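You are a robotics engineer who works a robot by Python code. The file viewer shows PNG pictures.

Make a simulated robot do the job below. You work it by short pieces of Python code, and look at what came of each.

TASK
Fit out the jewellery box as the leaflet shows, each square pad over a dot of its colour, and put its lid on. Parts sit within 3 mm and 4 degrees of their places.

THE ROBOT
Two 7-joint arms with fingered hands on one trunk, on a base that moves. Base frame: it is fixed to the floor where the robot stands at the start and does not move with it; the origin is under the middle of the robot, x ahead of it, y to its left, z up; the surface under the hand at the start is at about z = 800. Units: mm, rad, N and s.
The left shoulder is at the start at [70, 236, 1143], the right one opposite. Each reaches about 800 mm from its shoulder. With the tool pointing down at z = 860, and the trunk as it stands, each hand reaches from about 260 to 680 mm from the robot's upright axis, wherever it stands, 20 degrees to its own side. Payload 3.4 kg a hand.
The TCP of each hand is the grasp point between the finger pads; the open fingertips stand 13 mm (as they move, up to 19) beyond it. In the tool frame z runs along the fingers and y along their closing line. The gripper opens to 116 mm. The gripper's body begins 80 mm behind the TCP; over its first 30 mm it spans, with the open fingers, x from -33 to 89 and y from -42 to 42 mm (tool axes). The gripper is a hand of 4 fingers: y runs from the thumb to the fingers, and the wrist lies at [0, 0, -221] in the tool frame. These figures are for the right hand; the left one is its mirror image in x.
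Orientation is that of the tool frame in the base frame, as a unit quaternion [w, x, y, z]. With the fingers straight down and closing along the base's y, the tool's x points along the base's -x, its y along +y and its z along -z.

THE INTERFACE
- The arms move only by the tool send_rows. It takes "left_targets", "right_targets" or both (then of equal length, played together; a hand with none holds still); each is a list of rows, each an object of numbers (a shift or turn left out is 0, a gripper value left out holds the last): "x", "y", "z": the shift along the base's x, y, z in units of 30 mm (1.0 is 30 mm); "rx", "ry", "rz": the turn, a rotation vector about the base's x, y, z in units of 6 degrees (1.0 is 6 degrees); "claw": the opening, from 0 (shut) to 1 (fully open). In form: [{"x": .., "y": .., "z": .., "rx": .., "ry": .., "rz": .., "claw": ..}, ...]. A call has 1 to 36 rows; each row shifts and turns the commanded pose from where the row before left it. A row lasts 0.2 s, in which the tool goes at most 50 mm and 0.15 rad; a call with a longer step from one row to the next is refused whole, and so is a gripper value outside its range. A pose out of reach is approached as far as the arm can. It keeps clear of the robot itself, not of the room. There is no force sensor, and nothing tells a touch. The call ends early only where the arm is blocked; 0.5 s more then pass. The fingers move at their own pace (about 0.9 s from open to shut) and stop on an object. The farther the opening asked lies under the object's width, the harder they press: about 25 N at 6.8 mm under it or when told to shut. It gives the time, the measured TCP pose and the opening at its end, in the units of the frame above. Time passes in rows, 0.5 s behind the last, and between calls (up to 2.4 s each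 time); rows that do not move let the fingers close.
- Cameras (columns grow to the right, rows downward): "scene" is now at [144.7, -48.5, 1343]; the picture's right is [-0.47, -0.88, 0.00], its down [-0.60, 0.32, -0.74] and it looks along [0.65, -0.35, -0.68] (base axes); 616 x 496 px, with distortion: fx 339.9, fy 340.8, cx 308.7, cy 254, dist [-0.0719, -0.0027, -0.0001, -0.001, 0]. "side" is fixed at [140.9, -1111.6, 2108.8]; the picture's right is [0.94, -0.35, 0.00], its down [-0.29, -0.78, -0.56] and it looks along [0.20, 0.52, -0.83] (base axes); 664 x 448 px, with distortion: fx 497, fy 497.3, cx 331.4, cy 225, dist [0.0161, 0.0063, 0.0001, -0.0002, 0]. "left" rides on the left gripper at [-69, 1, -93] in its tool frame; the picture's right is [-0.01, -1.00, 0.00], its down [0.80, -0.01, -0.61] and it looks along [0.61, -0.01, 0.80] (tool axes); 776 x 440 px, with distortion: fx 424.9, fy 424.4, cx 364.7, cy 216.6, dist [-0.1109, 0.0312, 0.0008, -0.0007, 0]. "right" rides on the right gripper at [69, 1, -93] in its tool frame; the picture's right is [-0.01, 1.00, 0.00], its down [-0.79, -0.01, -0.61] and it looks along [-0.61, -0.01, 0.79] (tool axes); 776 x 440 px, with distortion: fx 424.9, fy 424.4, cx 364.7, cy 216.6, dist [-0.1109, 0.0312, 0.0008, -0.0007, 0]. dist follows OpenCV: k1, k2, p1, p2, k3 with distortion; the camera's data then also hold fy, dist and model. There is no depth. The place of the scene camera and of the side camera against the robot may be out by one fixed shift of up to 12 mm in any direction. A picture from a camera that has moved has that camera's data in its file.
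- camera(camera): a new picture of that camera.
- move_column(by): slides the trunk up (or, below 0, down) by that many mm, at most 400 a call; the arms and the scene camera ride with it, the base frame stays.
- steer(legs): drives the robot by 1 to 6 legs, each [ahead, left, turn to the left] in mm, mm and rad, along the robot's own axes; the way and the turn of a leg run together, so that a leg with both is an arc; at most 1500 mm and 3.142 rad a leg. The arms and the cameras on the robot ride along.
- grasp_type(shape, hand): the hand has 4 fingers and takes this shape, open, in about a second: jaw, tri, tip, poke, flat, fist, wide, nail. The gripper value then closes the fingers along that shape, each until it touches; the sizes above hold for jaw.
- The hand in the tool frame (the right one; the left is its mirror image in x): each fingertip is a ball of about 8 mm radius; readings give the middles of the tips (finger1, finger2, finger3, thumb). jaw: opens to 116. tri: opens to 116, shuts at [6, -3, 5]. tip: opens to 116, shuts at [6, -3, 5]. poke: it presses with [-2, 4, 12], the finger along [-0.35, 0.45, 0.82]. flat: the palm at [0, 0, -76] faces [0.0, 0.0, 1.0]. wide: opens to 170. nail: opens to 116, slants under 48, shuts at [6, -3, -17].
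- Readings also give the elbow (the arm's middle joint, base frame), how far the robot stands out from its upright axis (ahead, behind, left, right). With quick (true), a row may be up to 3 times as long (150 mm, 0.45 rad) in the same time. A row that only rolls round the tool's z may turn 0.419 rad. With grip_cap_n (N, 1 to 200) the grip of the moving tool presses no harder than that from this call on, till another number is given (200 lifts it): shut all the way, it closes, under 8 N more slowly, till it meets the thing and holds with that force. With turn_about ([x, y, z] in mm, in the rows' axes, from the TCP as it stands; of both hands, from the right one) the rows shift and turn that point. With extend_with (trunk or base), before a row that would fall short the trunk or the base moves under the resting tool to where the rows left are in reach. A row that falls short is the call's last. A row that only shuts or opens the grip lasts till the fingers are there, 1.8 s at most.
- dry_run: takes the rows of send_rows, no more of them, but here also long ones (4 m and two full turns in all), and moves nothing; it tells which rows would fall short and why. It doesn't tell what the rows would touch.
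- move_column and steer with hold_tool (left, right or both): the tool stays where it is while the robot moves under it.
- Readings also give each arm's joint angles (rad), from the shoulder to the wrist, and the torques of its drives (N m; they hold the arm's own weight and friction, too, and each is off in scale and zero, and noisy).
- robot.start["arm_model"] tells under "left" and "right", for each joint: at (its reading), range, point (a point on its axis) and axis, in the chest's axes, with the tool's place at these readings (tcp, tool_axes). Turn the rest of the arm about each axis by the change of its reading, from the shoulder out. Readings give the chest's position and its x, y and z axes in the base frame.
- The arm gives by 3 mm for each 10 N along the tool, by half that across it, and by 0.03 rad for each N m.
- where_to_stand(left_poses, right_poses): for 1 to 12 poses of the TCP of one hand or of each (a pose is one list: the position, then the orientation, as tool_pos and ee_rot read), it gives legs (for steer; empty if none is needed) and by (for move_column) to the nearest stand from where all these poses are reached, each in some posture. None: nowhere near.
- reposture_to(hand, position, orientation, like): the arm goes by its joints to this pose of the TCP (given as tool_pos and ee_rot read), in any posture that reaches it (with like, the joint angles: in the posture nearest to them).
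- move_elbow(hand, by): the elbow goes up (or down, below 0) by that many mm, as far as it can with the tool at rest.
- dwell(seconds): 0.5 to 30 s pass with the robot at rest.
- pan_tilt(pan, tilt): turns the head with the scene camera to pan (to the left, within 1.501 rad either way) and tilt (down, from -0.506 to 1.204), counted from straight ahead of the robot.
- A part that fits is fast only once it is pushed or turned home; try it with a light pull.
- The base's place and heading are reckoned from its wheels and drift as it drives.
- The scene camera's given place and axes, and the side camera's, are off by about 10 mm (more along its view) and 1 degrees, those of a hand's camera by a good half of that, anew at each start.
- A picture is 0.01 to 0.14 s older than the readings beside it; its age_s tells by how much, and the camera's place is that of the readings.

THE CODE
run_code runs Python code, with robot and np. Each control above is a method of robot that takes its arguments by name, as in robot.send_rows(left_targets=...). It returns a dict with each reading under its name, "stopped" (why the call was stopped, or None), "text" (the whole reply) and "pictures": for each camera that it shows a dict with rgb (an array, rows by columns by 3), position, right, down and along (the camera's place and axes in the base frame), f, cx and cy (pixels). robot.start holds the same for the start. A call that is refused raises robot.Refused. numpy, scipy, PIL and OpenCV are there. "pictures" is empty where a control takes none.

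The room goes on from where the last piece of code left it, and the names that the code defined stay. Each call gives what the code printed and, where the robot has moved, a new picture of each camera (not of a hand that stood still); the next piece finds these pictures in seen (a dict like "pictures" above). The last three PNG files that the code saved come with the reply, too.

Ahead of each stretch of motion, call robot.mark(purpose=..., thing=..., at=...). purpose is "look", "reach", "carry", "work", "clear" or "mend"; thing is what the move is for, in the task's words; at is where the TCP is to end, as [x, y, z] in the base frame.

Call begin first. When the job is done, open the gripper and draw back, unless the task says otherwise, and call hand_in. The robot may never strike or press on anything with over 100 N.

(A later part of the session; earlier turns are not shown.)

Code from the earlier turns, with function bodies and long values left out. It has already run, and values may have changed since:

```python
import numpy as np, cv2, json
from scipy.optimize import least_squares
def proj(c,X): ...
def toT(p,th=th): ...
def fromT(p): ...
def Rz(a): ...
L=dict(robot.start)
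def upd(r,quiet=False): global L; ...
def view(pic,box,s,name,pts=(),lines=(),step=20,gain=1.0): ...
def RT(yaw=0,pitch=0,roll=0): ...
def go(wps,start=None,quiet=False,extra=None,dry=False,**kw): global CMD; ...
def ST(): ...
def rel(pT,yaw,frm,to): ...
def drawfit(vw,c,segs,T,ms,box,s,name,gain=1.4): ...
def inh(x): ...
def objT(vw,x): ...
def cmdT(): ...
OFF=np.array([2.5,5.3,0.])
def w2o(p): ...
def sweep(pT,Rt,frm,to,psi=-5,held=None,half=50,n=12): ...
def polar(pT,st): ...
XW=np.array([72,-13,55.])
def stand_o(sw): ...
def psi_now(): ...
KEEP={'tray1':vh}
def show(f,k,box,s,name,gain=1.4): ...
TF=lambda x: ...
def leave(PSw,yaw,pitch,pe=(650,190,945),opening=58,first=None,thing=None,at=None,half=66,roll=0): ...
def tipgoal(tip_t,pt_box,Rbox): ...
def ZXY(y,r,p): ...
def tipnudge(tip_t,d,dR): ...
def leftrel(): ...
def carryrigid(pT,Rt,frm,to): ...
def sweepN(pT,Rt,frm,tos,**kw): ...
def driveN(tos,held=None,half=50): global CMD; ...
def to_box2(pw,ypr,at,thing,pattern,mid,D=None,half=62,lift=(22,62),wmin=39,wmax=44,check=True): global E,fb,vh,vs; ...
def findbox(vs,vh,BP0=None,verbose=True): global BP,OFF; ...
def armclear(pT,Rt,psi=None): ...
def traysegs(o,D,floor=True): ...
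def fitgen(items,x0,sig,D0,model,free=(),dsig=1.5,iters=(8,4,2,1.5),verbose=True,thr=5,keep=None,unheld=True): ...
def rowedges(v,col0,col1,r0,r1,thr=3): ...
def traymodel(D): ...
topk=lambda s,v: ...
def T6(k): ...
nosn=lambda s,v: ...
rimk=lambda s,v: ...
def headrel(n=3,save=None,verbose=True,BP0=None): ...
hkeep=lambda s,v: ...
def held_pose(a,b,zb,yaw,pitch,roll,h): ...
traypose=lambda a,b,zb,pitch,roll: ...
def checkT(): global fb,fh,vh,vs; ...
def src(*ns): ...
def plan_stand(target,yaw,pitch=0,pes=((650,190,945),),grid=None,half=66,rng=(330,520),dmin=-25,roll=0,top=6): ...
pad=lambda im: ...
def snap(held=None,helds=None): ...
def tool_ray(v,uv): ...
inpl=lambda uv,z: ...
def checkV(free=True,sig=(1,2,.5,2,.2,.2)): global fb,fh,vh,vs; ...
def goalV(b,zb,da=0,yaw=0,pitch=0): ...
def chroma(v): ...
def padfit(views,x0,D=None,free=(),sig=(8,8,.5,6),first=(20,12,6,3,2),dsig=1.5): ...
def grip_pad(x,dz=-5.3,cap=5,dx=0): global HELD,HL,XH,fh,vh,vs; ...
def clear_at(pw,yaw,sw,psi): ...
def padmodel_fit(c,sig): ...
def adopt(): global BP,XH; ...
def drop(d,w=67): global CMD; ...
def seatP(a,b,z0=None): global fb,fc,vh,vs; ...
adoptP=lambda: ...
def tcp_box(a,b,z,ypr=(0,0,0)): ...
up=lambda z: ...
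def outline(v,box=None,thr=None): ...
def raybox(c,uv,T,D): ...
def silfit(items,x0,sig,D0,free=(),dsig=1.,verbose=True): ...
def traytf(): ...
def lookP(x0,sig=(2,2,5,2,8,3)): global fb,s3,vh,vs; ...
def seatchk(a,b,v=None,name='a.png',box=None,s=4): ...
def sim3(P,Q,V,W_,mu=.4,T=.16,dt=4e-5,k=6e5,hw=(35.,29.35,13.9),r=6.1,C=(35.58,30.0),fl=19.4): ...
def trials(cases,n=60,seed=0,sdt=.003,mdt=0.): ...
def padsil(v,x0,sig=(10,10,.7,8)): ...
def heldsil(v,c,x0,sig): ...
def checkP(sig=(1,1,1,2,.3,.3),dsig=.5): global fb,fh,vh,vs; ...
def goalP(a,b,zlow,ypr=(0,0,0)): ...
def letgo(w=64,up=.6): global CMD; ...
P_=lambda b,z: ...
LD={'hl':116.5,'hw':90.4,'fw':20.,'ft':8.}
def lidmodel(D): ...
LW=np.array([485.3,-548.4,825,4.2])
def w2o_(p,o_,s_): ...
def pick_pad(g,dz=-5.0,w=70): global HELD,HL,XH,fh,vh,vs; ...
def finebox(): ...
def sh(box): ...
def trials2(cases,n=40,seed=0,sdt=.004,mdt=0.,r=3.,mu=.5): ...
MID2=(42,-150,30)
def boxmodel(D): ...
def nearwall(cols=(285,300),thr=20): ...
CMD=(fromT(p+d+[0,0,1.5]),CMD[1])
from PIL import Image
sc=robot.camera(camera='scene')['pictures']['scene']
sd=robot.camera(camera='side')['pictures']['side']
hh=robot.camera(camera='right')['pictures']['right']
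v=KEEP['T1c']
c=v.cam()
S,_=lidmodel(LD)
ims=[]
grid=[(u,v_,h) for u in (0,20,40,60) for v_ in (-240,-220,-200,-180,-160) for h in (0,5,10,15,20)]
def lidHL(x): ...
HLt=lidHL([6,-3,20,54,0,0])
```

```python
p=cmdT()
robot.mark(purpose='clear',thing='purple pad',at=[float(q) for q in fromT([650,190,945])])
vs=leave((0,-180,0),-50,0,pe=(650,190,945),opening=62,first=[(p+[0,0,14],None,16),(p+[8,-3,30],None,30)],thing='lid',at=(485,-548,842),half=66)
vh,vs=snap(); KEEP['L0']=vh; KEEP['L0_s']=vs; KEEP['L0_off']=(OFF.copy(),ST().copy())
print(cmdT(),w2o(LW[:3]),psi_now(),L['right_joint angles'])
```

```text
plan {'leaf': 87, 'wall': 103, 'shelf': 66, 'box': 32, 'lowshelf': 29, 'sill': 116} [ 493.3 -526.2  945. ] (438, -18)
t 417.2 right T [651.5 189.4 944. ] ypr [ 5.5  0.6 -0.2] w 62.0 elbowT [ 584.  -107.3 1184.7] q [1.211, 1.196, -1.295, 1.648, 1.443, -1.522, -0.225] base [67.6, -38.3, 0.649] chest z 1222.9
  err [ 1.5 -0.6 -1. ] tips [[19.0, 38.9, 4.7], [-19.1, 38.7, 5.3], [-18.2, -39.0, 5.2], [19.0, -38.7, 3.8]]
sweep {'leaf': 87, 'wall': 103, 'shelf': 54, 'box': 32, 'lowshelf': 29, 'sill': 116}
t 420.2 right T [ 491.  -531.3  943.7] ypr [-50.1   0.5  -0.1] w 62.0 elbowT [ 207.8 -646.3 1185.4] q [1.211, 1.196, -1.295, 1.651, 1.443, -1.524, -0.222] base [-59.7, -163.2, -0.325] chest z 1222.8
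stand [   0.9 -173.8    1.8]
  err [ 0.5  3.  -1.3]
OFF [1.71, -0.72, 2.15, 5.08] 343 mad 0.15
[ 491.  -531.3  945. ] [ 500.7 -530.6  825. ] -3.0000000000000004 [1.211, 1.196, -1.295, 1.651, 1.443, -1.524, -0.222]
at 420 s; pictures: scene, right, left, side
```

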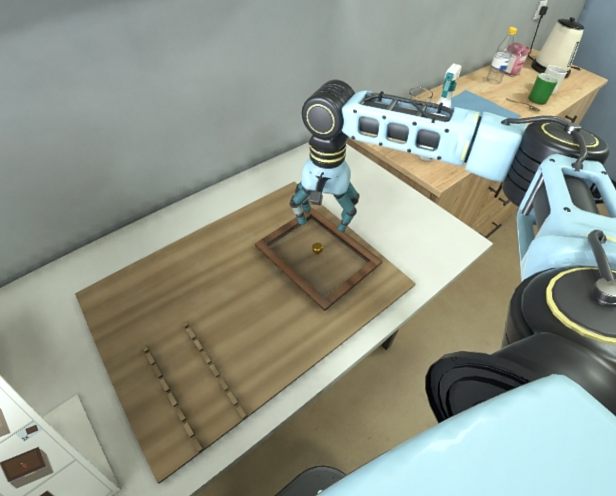

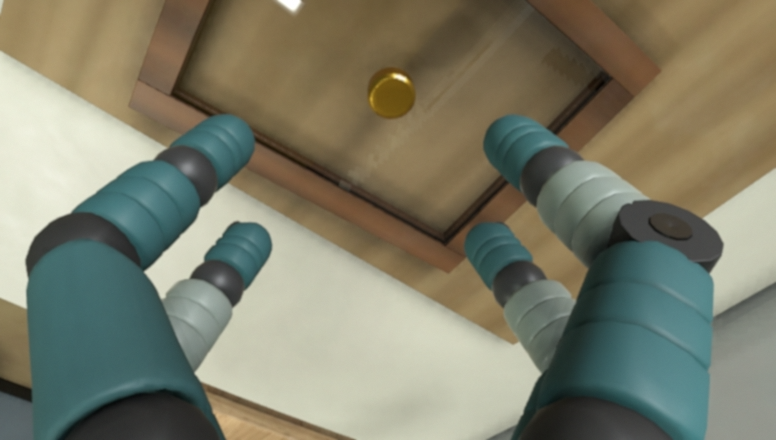

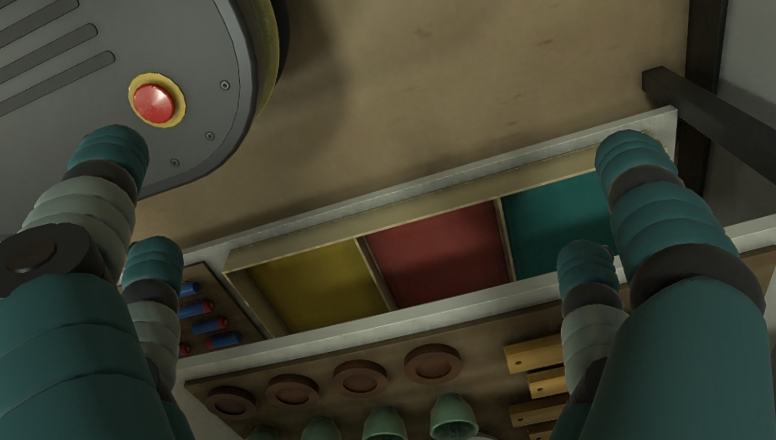

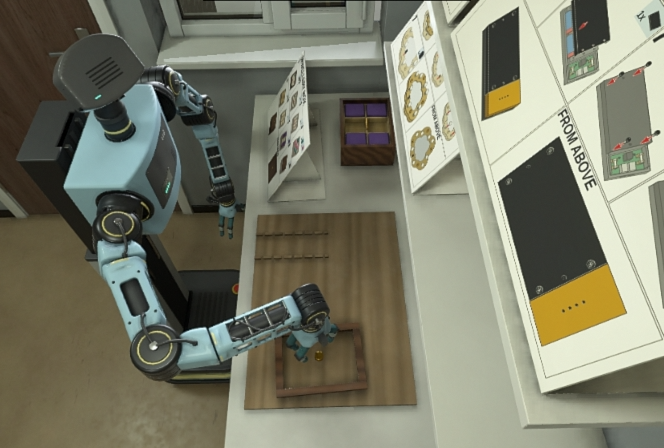

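```python
x0=np.r_[w2o(LW[:3]),LW[3]+OFF[2]]
fl=fitgen([(vh,vh.cam(),TF)],x0,[6,6,3,2],LD,lidmodel,iters=(10,6,3,2,1.5),free=('fw',))
show(fl,0,(100,0,700,300),2,'/tmp/a.png',1.5)
view(vh.pic,(350,55,435,130),10,'/tmp/b.png',gain=1.3)
v=KEEP['t3pre']; view(v.pic,(690,150,776,245),9,'/tmp/c.png',gain=1.3)
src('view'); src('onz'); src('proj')
```

```text
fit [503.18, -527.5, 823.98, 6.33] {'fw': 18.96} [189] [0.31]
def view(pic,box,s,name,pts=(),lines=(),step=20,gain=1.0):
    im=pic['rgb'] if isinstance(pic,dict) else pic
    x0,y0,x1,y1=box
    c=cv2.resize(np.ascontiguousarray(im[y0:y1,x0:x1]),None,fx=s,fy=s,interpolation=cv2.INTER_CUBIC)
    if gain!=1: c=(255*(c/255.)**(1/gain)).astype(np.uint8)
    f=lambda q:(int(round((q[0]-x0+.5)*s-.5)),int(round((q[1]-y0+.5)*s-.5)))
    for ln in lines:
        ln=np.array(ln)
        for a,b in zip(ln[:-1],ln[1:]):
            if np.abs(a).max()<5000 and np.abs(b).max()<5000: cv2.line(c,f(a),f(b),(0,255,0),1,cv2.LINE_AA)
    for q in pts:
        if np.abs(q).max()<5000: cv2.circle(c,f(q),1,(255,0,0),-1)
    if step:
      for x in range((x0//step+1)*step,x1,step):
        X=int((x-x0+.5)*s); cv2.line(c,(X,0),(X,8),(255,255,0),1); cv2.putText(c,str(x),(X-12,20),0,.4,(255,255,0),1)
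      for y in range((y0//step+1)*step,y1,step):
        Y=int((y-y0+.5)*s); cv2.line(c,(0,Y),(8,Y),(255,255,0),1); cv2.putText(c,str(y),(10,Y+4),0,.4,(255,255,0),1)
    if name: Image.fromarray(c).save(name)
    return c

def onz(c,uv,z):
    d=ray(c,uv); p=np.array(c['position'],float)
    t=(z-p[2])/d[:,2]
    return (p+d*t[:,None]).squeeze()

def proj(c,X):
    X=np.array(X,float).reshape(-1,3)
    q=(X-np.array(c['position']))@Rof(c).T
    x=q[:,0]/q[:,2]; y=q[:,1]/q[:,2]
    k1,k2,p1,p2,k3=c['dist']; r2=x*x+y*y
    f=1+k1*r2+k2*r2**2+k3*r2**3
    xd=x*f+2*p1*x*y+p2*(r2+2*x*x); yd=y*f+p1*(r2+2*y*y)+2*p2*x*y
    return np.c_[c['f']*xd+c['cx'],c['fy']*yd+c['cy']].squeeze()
at 420 s; pictures: a.png, b.png, c.png
```

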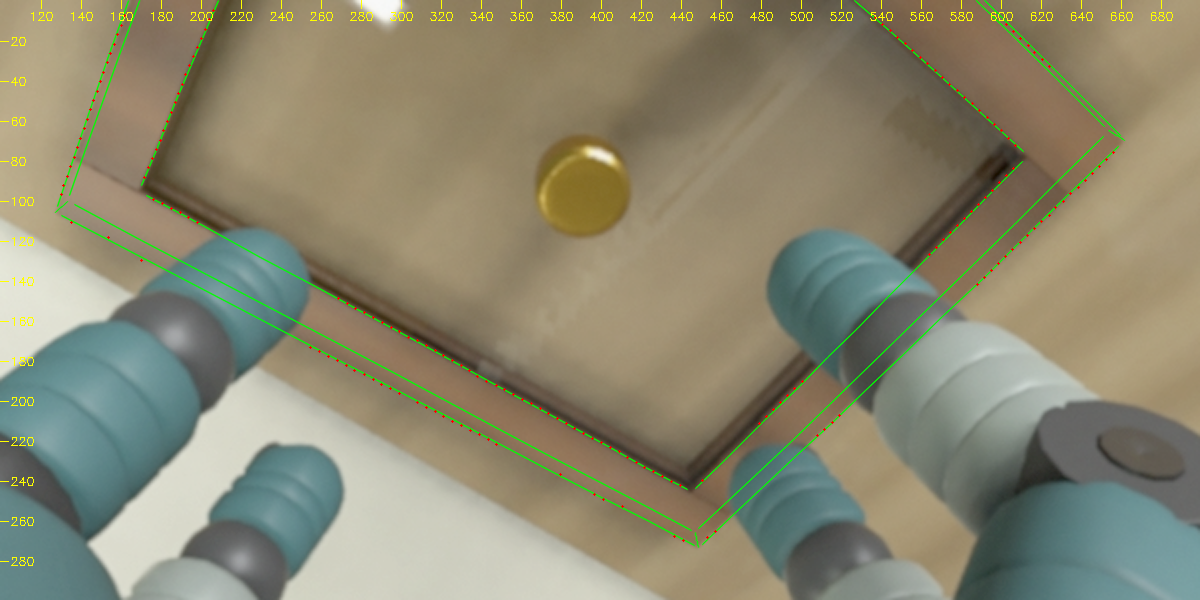

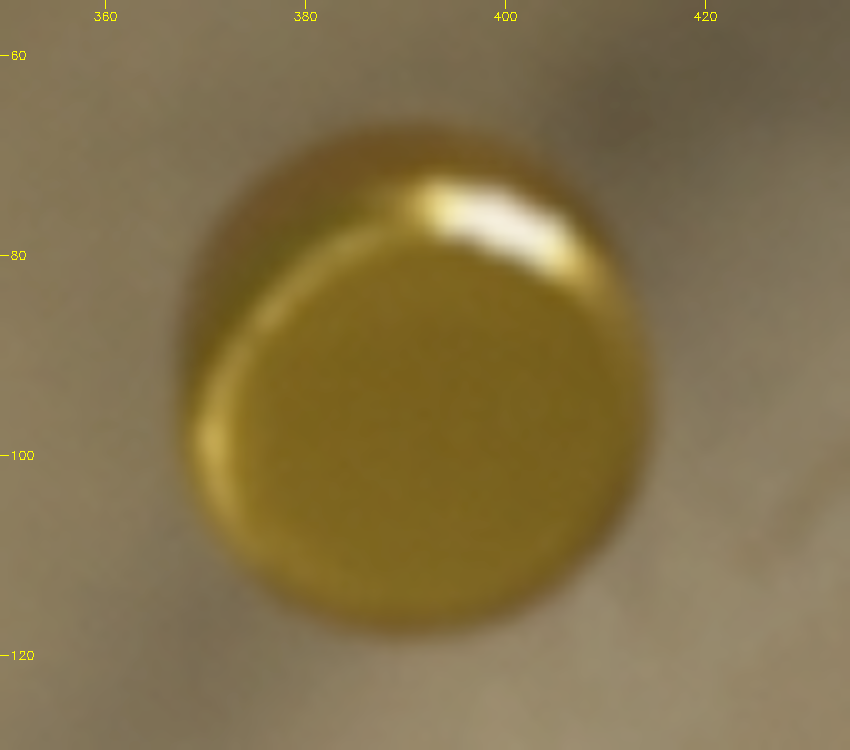

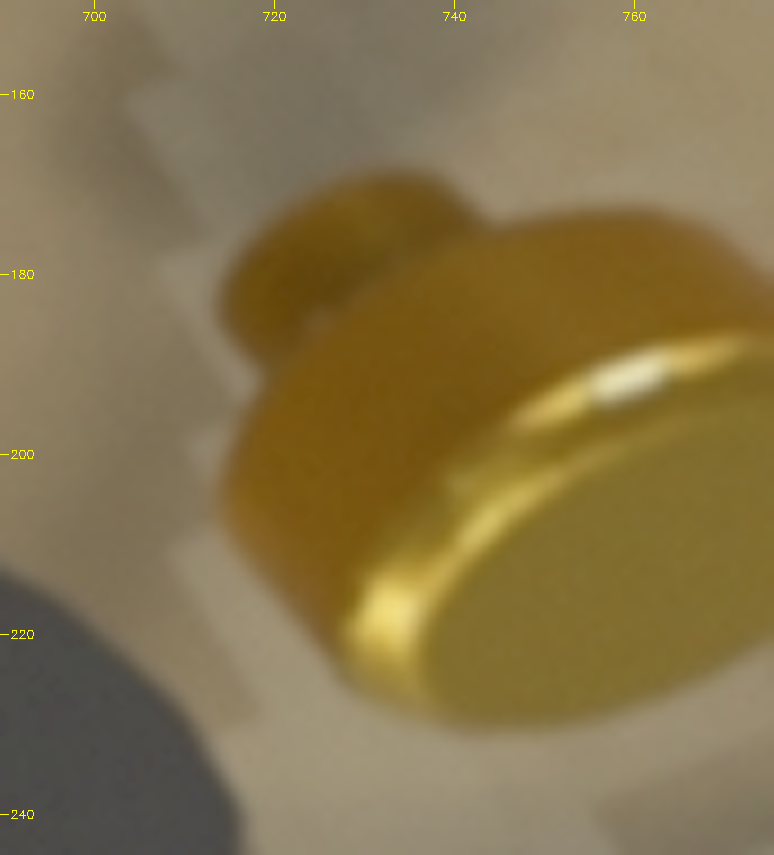

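```python
LD['fw']=19.0
def knobpts(K,cx=0,cy=0):
    r2,z2,z1,r1,z0=K; a=np.linspace(0,2*np.pi,90); ring=lambda r,z:np.c_[cx+r*np.cos(a),cy+r*np.sin(a),np.full(90,z)]
    e=2.0
    head=np.vstack([ring(r2-e+e*np.cos(t),z2-e+e*np.sin(t)) for t in np.linspace(0,np.pi/2,5)]+[ring(r2-e+e*np.cos(t),z1+e-e*np.sin(t)) for t in np.linspace(0,np.pi/2,5)])
    return head,np.vstack([ring(r1,z1),ring(r1,z0)])
def hull(uv): 
    from scipy.spatial import ConvexHull
    return uv[ConvexHull(uv).vertices]
def sdist(poly,P):
    A=poly; B=np.roll(poly,-1,0); E=B-A; N=np.c_[E[:,1],-E[:,0]]/np.linalg.norm(E,axis=1)[:,None]
    return (((P[:,None]-A[None])*N[None]).sum(2)).max(1)
def knobsil(v,c,T,box=None):
    u0=proj(c,T[0]@[0,0,12]+T[1]); x0,y0=int(max(u0[0]-60,0)),int(max(u0[1]-60,0)); x1,y1=int(min(u0[0]+60,776)),int(min(u0[1]+60,440))
    im=cv2.resize(np.ascontiguousarray(v.pic['rgb'][y0:y1,x0:x1]),None,fx=4,fy=4,interpolation=cv2.INTER_CUBIC).astype(float)
    s=im[...,2]/(im[...,0]+1)
    bg=np.median(s); m=(s<(bg+.12)/2).astype(np.uint8)
    cs,_=cv2.findContours(m,cv2.RETR_EXTERNAL,cv2.CHAIN_APPROX_NONE); cc=max(cs,key=cv2.contourArea)[:,0]
    P=(cc[::6]+.5)/4-.5+[x0,y0]; P=P[(P[:,0]<773)&(P[:,1]<437)&(P[:,0]>2)&(P[:,1]>2)]
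    return P,(x0,y0,x1,y1)
KV=[]
for k in ['L0','T1a','lid2','T2a','lid1','t3pre','T1b']:
    v=KEEP[k]; c=v.cam()
    offk={'t3pre':'lid3_off','T1b':'T1a_off'}.get(k,k+'_off'); o_=KEEP[offk]
    if not isinstance(o_,tuple): print(k,o_); continue
    oo,ss=o_[0],o_[1]; cc=np.array([ss[0],ss[1],0]); x0=np.r_[Rz(np.radians(oo[2]))@(LW[:3]+[oo[0],oo[1],0]-cc)+cc,LW[3]+oo[2]]; x0[2]=824
    f=fitgen([(v,c,TF)],x0,[6,6,2,2],LD,lidmodel,iters=(10,6,3,2,1.5))
    T=TF(f['x']); P,bx=knobsil(v,c,T); KV.append((k,v,c,T,P,bx))
def kres(x):
    out=[]
    for i,(k,v,c,T,P,bx) in enumerate(KV):
        h,s=knobpts(x[:5],x[5+2*i],x[6+2*i]); out.append(np.minimum(sdist(hull(proj(c,h@T[0].T+T[1])),P),sdist(hull(proj(c,s@T[0].T+T[1])),P)))
    return np.concatenate(out+[x[5:]*4])
rk=least_squares(kres,np.r_[11.5,20,9,5,-2,np.zeros(2*len(KV))],loss='soft_l1',f_scale=.7); print(rk.x.round(2))
ims=[]
for i,(k,v,c,T,P,bx) in enumerate(KV):
    h,s=knobpts(rk.x[:5],rk.x[5+2*i],rk.x[6+2*i]); im=view(v.pic,bx,3,None,P,[hull(proj(c,h@T[0].T+T[1])),hull(proj(c,s@T[0].T+T[1]))],step=0)
    o=np.zeros((360,360,3),np.uint8); o[:im.shape[0],:im.shape[1]]=im; ims.append(o)
while len(ims)<8: ims.append(ims[0]*0)
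Image.fromarray(np.vstack([np.hstack(ims[:4]),np.hstack(ims[4:])])).save('/tmp/a.png')
```

```text
fit [503.16, -527.5, 824.03, 6.35] {} [189] [0.31]
fit [491.98, -533.15, 825.9, 5.34] {} [110] [0.25]
fit [489.7, -540.0, 825.3, 4.85] {} [173] [0.3]
fit [493.74, -534.03, 826.68, 5.69] {} [140] [0.24]
fit [490.94, -540.57, 826.15, 4.89] {} [198] [0.22]
fit [489.91, -535.93, 824.95, 5.1] {} [145] [0.27]
fit [490.54, -532.69, 828.08, 5.24] {} [61] [0.22]
[11.3 20.6  8.1  5.4 -1.3  0.  -0.5 -0.  -0.1  0.7 -0.1  0.2 -0.4  0.2  0.1 -0.5  0.3  2.1 -0.1]
at 420 s; pictures: a.png
```

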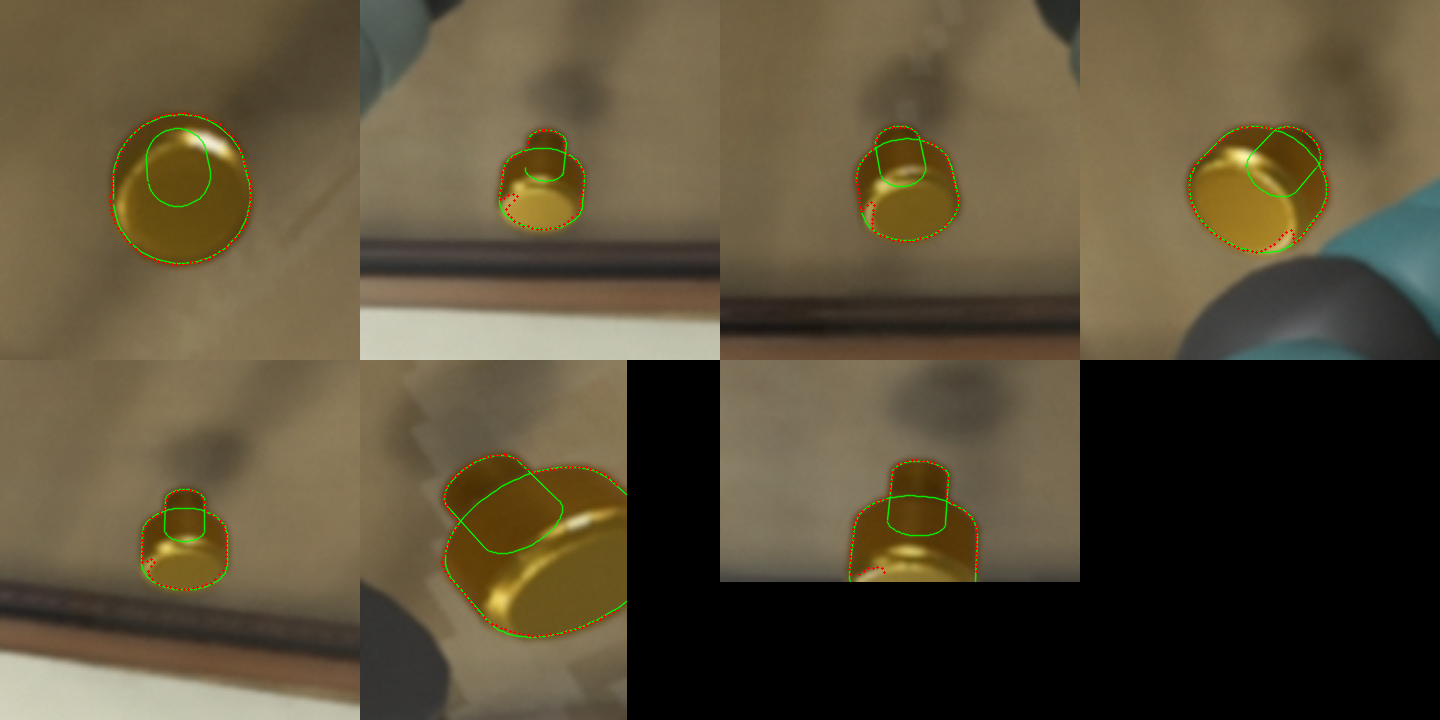

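```python
KN=[11.5,20.6,8.1,5.5,-1.5]
LX=np.array([503.15,-527.8,824.2,6.35])
def knob_pose(x,yaw,t=(6,-3,4.8),h=13.5):
    R=RT(yaw); return toT(fromT([x[0],x[1],x[2]+h])-R@np.array(t,float)),R
pg,Rg=knob_pose(LX,-49); print(pg)
robot.mark(purpose='reach',thing='lid',at=[float(q) for q in fromT(pg)])
C0=CMD
r=upd(robot.grasp_type(shape='tri',hand='right')); CMD=C0
print(L['right_fingertips'],L['right_grip_width'])
go([(pg+[0,0,38],Rg,30)],claw=44/116,claw_at=(0,.6),grip_cap_n=200)
vh,vs=snap(); KEEP['L1']=vh
```

```text
[ 509.4 -530.4  842.5]
t 421.1 right T [ 490.7 -531.7  943.8] ypr [-50.1   0.5  -0.1] w 113.5 elbowT [ 207.8 -646.3 1185.4] q [1.211, 1.197, -1.295, 1.651, 1.443, -1.524, -0.222] base [-59.5, -163.3, -0.325] chest z 1222.8
[[18.8, 64.3, 5.0], [-19.0, 63.8, 4.8], [-18.6, -64.7, 5.0], [18.7, -61.9, 5.4]] 113.5
t 422.5 right T [ 507.  -532.5  879.5] ypr [-49.3   0.1  -0.2] w 47.5 elbowT [ 223.8 -631.2 1160.1] q [1.115, 1.087, -1.333, 1.492, 1.379, -1.393, -0.281] base [-59.6, -163.3, -0.325] chest z 1222.8
  err [-2.3 -2.1 -1. ] tips [[19.3, 31.2, 3.7], [-18.9, 32.2, 5.1], [-19.5, -31.5, 3.6], [19.3, -31.0, 5.1]]
Traceback (most recent call last):
  File "code270", line 11, in <module>
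    vh,vs=snap(); KEEP['L1']=vh
          ~~~~^^
  File "code188", line 6, in snap
    return View(h,ll,held=held),View(s,ll,'scene',held=helds)
           ~~~~^^^^^^^^^^^^^^^^
  File "code31", line 24, in __init__
    s.pic=pic; s.kind=kind; s.im=fl(pic); s.held=held; s.ll=dict(ll)
                                 ~~^^^^^
TypeError: 'dict' object is not callable
at 422 s; pictures: scene, right, side
```

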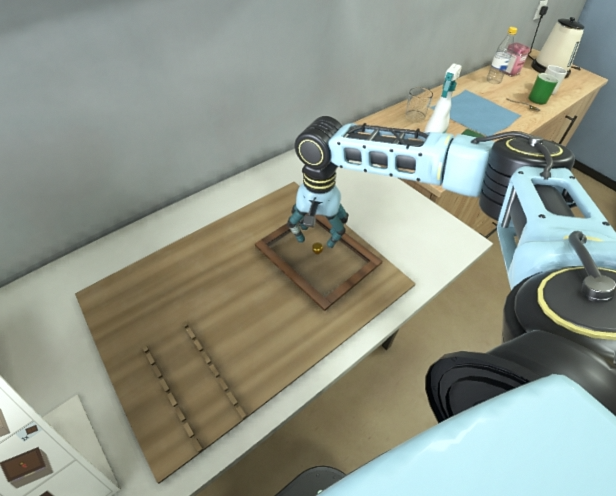

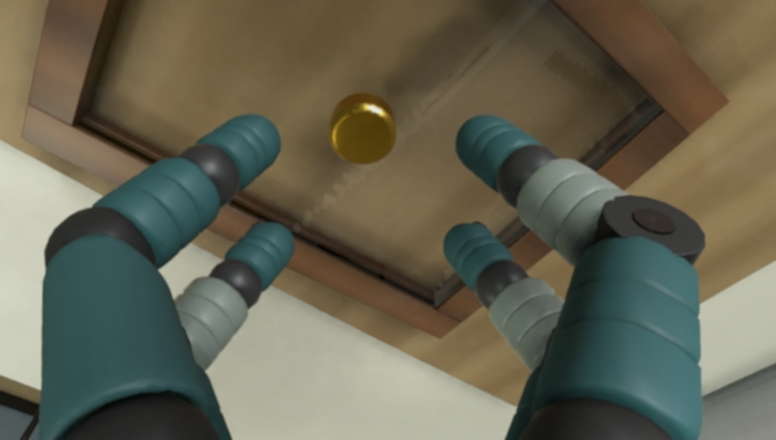

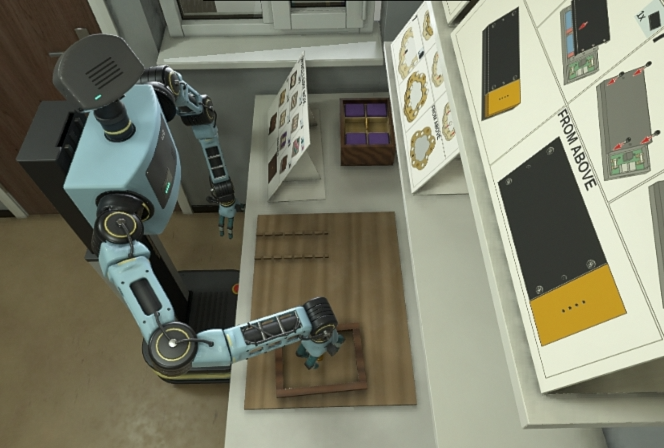

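```python
v=KEEP['L0']; a=v.pic['rgb'].astype(float); print(v.im.shape,v.im.dtype,v.im[100,100:103],a[100,100:103])
for nm,g in [('lin',lambda a:a),('sqrt',lambda a:255*np.sqrt(a/255)),('g15',lambda a:255*(a/255)**(1/1.5)),('log',lambda a:np.log(a+10))]:
    for sg in (0,.5,.6,.7,.8,1.0,1.2):
        b=g(a).astype(np.float32); b=cv2.GaussianBlur(b,(0,0),sg) if sg else b
        if v.im.ndim==3: print(nm,sg,np.abs(b-v.im).mean().round(4),end='; ')
    print()
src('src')
```

```text
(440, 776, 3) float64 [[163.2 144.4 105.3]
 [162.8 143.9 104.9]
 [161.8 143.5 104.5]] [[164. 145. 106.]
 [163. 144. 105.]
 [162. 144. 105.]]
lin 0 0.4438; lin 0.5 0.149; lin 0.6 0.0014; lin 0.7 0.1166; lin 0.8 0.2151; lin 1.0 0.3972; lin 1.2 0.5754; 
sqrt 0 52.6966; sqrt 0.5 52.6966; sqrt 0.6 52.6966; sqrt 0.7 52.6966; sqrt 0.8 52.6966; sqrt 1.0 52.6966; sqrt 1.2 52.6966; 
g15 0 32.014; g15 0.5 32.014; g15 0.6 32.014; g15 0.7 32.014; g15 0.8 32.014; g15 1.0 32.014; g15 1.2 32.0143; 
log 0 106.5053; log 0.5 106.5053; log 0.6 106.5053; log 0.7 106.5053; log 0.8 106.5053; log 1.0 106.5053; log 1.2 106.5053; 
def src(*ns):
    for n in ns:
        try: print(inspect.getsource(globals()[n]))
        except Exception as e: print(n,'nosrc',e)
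at 422 s; pictures: none, as the robot has not moved
```

```python
from scipy.ndimage import gaussian_filter
def fl(pic): return gaussian_filter(pic['rgb'].astype(float),(.6,.6,0))
print(np.abs(fl(KEEP['L0'].pic)-KEEP['L0'].im).max())
vh,vs=snap(); KEEP['L1']=vh
def knobfit(v,x,c=None):
    c=v.cam() if c is None else c
    T=TF(x); P,bx=knobsil(v,c,T)
    def f(y):
        h,s=knobpts([y[2]]+KN[1:],y[0],y[1]); return np.minimum(sdist(hull(proj(c,h@T[0].T+T[1])),P),sdist(hull(proj(c,s@T[0].T+T[1])),P))
    y=least_squares(f,[0,0,11.5],loss='cauchy',f_scale=.7).x
    return toT(T[0]@[y[0],y[1],0]+T[1]),y
fL=fitgen([(vh,vh.cam(),TF)],LX,[6,6,3,2],LD,lidmodel,iters=(10,6,3,2,1.5))
print(knobfit(vh,fL['x']))
show(fL,0,(0,0,776,440),2,'/tmp/a.png',1.4)
c=vh.cam(); tips=np.array(L['right_fingertips']); print(tips,L['right_grip_width'])
lines=[]
for t in tips:
    X=vh.p+vh.R@t; d=X-c['position']; d/=np.linalg.norm(d); e1=np.cross(d,[0,0,1]); e1/=np.linalg.norm(e1); e2=np.cross(d,e1); a=np.linspace(0,2*np.pi,40)
    lines.append(proj(c,X+8.2*(np.cos(a)[:,None]*e1+np.sin(a)[:,None]*e2)))
view(vh.pic,(200,80,540,300),4,'/tmp/b.png',lines=lines,gain=1.3)
```

```text
0.0
fit [504.48, -527.45, 824.86, 6.21] {} [240] [0.27]
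(array([ 504.3, -527.7,  824.9]), array([-0.2, -0.2, 11.5]))
[[ 19.3  31.2   3.7]
 [-18.9  32.2   5.1]
 [-19.5 -31.5   3.6]
 [ 19.3 -31.    5.1]] 47.5
at 422 s; pictures: a.png, b.png
```

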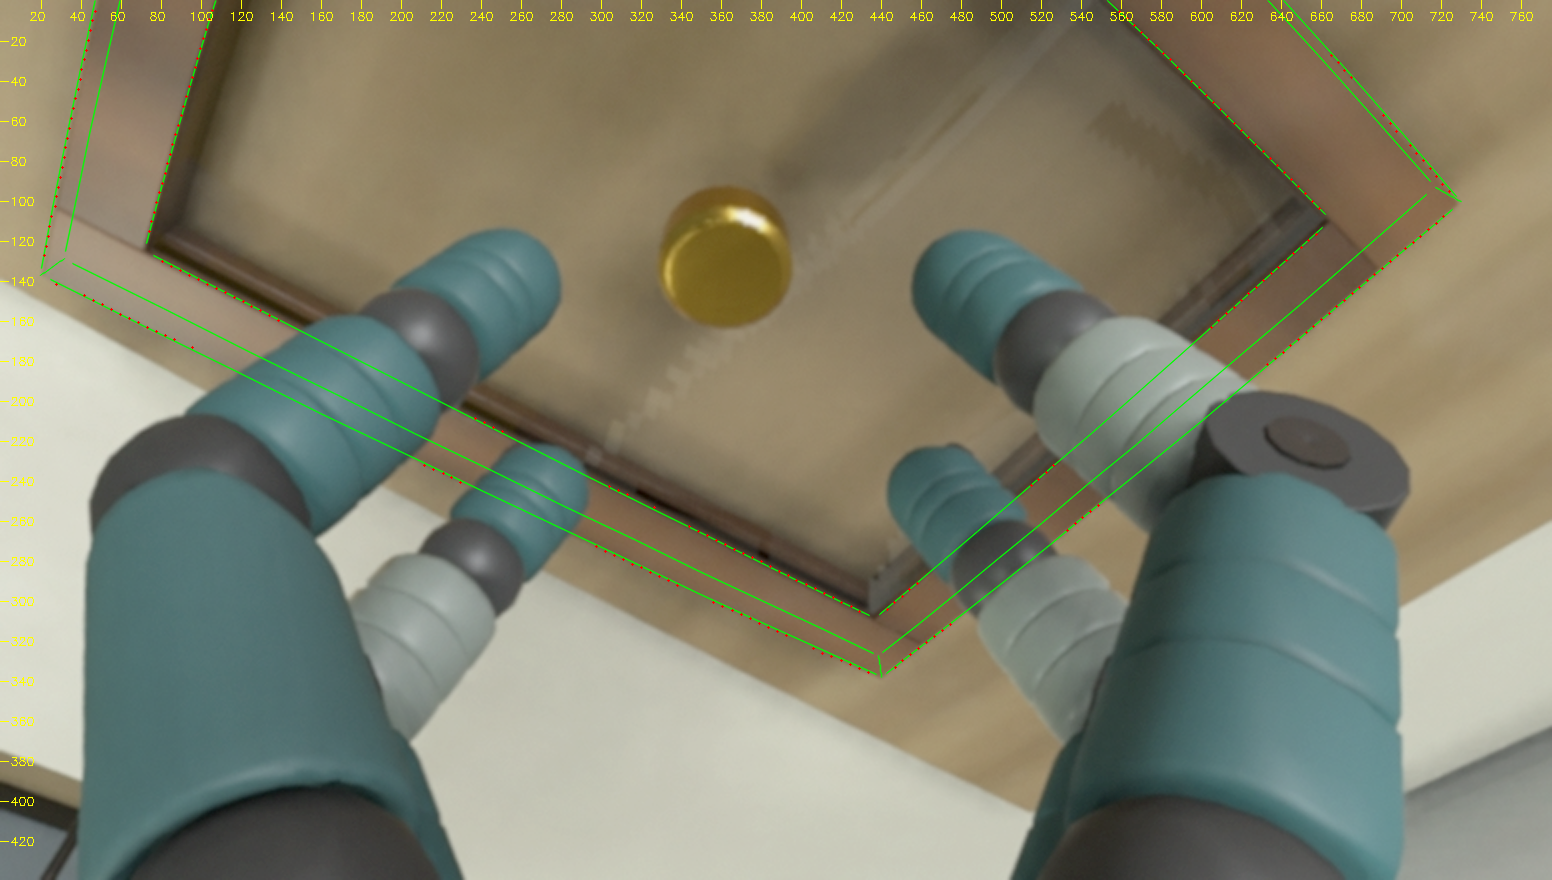

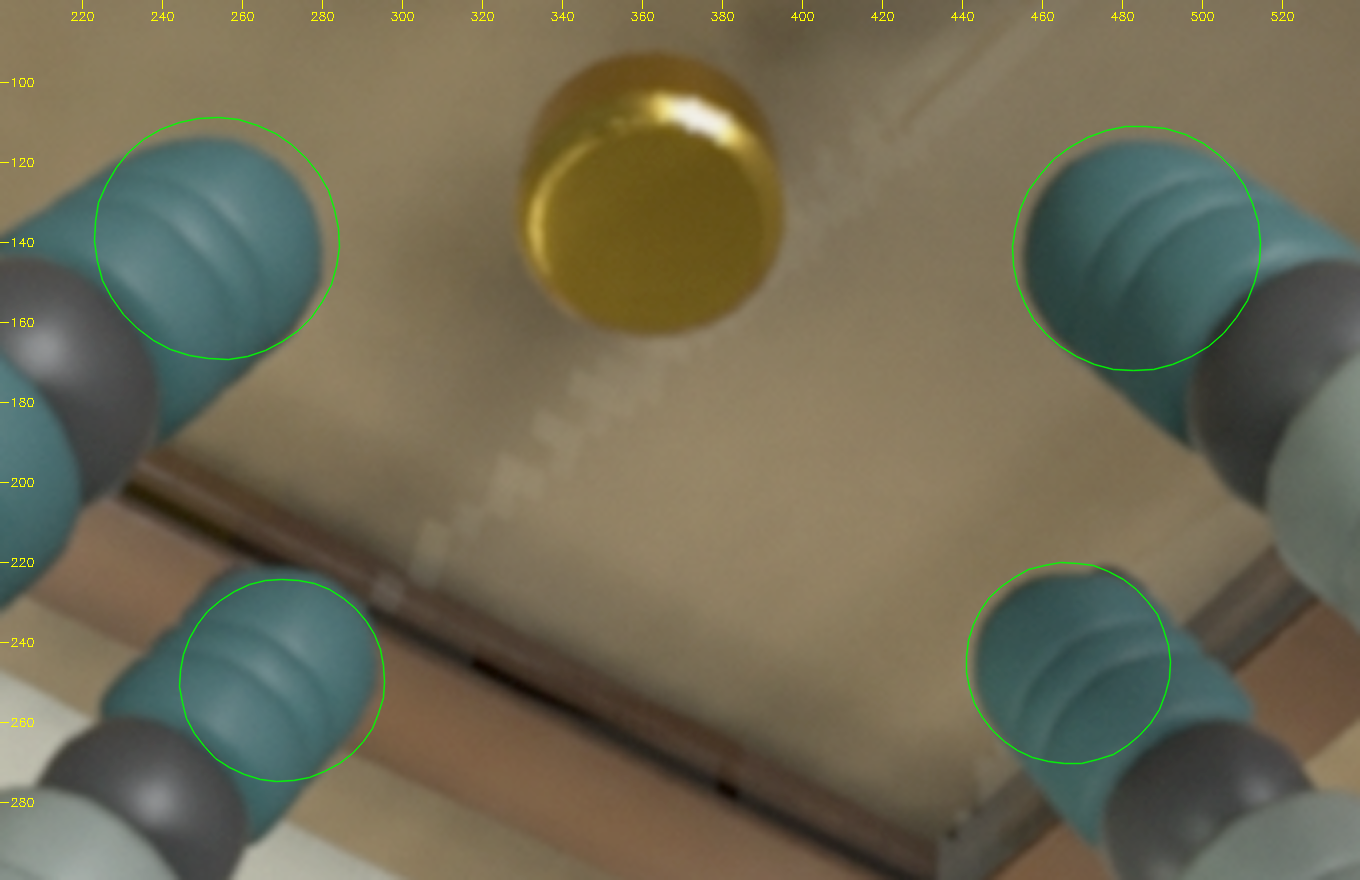

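```python
LX=np.array([504.4,-527.6,824.9,6.21])
pg,Rg=knob_pose(LX,-49,t=(19,0,4.8),h=12.7); print(pg)
robot.mark(purpose='reach',thing='lid',at=[float(q) for q in fromT(pg)])
go([(pg+[0,0,20],Rg,14),(pg,Rg,9)],blend=10,claw=36/116,claw_at=(0,.5))
vh,vs=snap(); KEEP['L2']=vh
fL=fitgen([(vh,vh.cam(),TF)],LX,[4,4,3,2],LD,lidmodel,iters=(8,5,3,2,1.5))
kp,y=knobfit(vh,fL['x']); print(kp,y)
print('knob axis at head height, tool frame',vh.R.T@(fromT(kp+[0,0,12.7])-vh.p))
show(fL,0,(0,0,776,440),2,'/tmp/a.png',1.4)
```

```text
[ 516.9 -541.9  842.4]
t 424.1 right T [ 515.6 -543.7  841.2] ypr [-49.3   0.1  -0.2] w 35.2 elbowT [ 228.3 -621.2 1146.6] q [1.061, 1.03, -1.344, 1.361, 1.363, -1.314, -0.347] base [-59.6, -163.3, -0.325] chest z 1222.8
  err [-1.3 -1.8 -1.2] tips [[18.7, 24.9, 4.6], [-18.5, 25.5, 5.4], [-19.1, -25.8, 4.4], [18.6, -26.1, 4.7]]
fit [503.39, -527.47, 824.58, 6.39] {} [203] [0.31]
[ 503.3 -527.5  824.6] [-0.1  0.  11.5]
knob axis at head height, tool frame [19.8 -0.8  5.2]
at 424 s; pictures: scene, right, side, a.png
```

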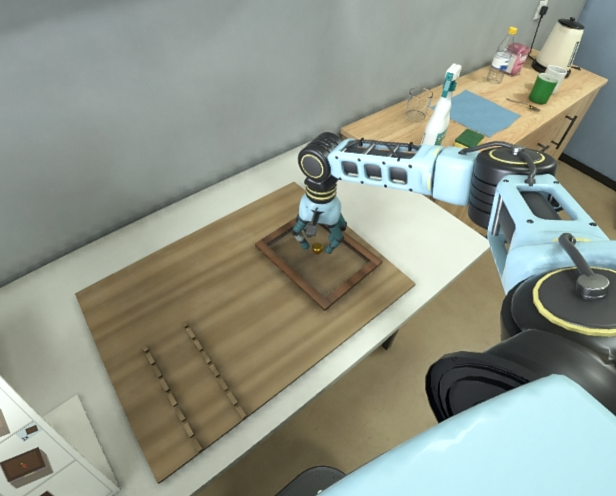

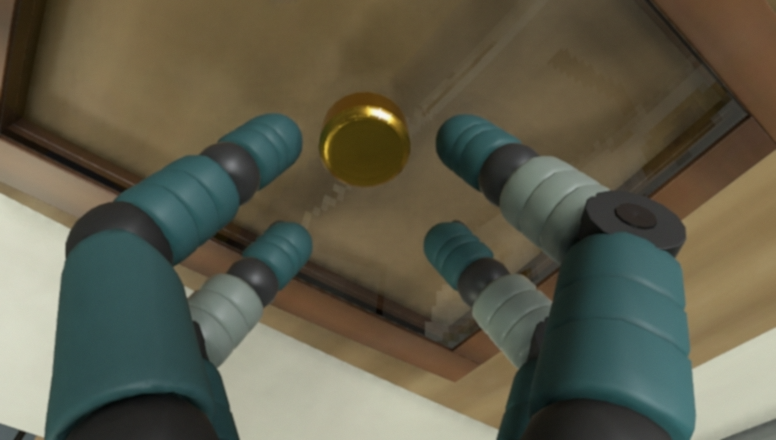

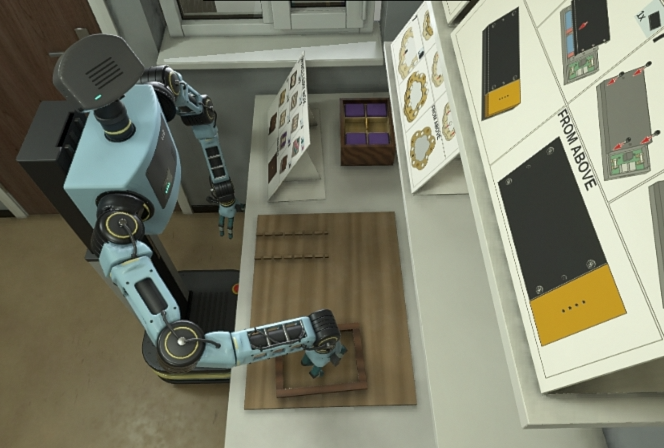

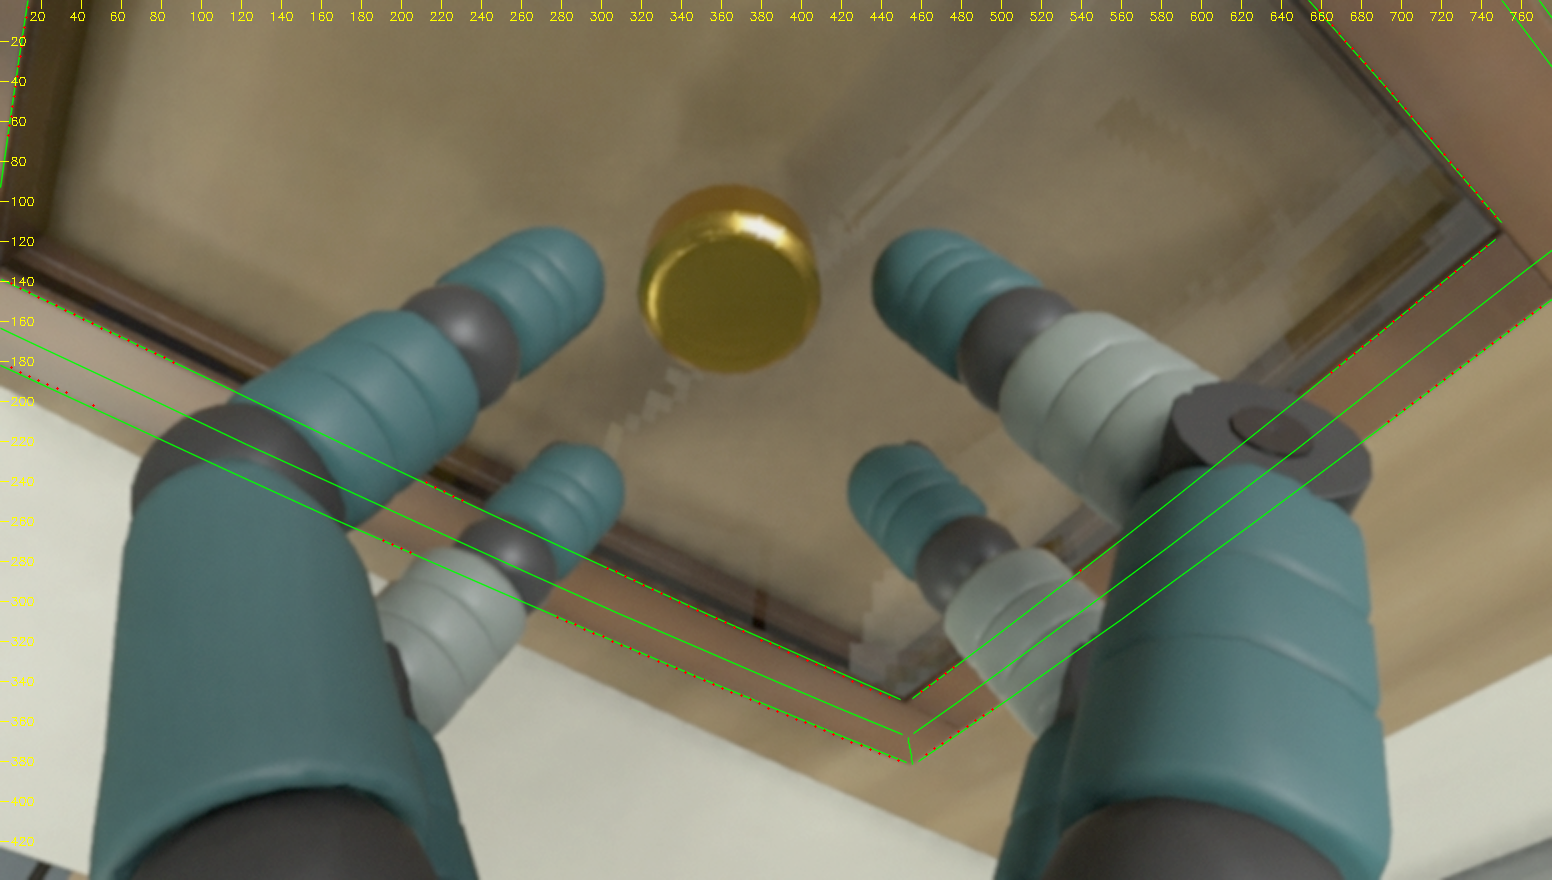

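```python
a=view(vh.pic,(280,250,480,390),7,None,gain=1.8)
b=view(KEEP['L1'].pic,(280,220,480,340),7,None,gain=1.8)
Image.fromarray(np.vstack([a,b])).save('/tmp/a.png')
view(vh.pic,(0,0,200,200),6,'/tmp/b.png',gain=1.8)
view(vh.pic,(576,0,776,220),6,'/tmp/c.png',gain=1.8)
```

```text
at 424 s; pictures: a.png, b.png, c.png
```

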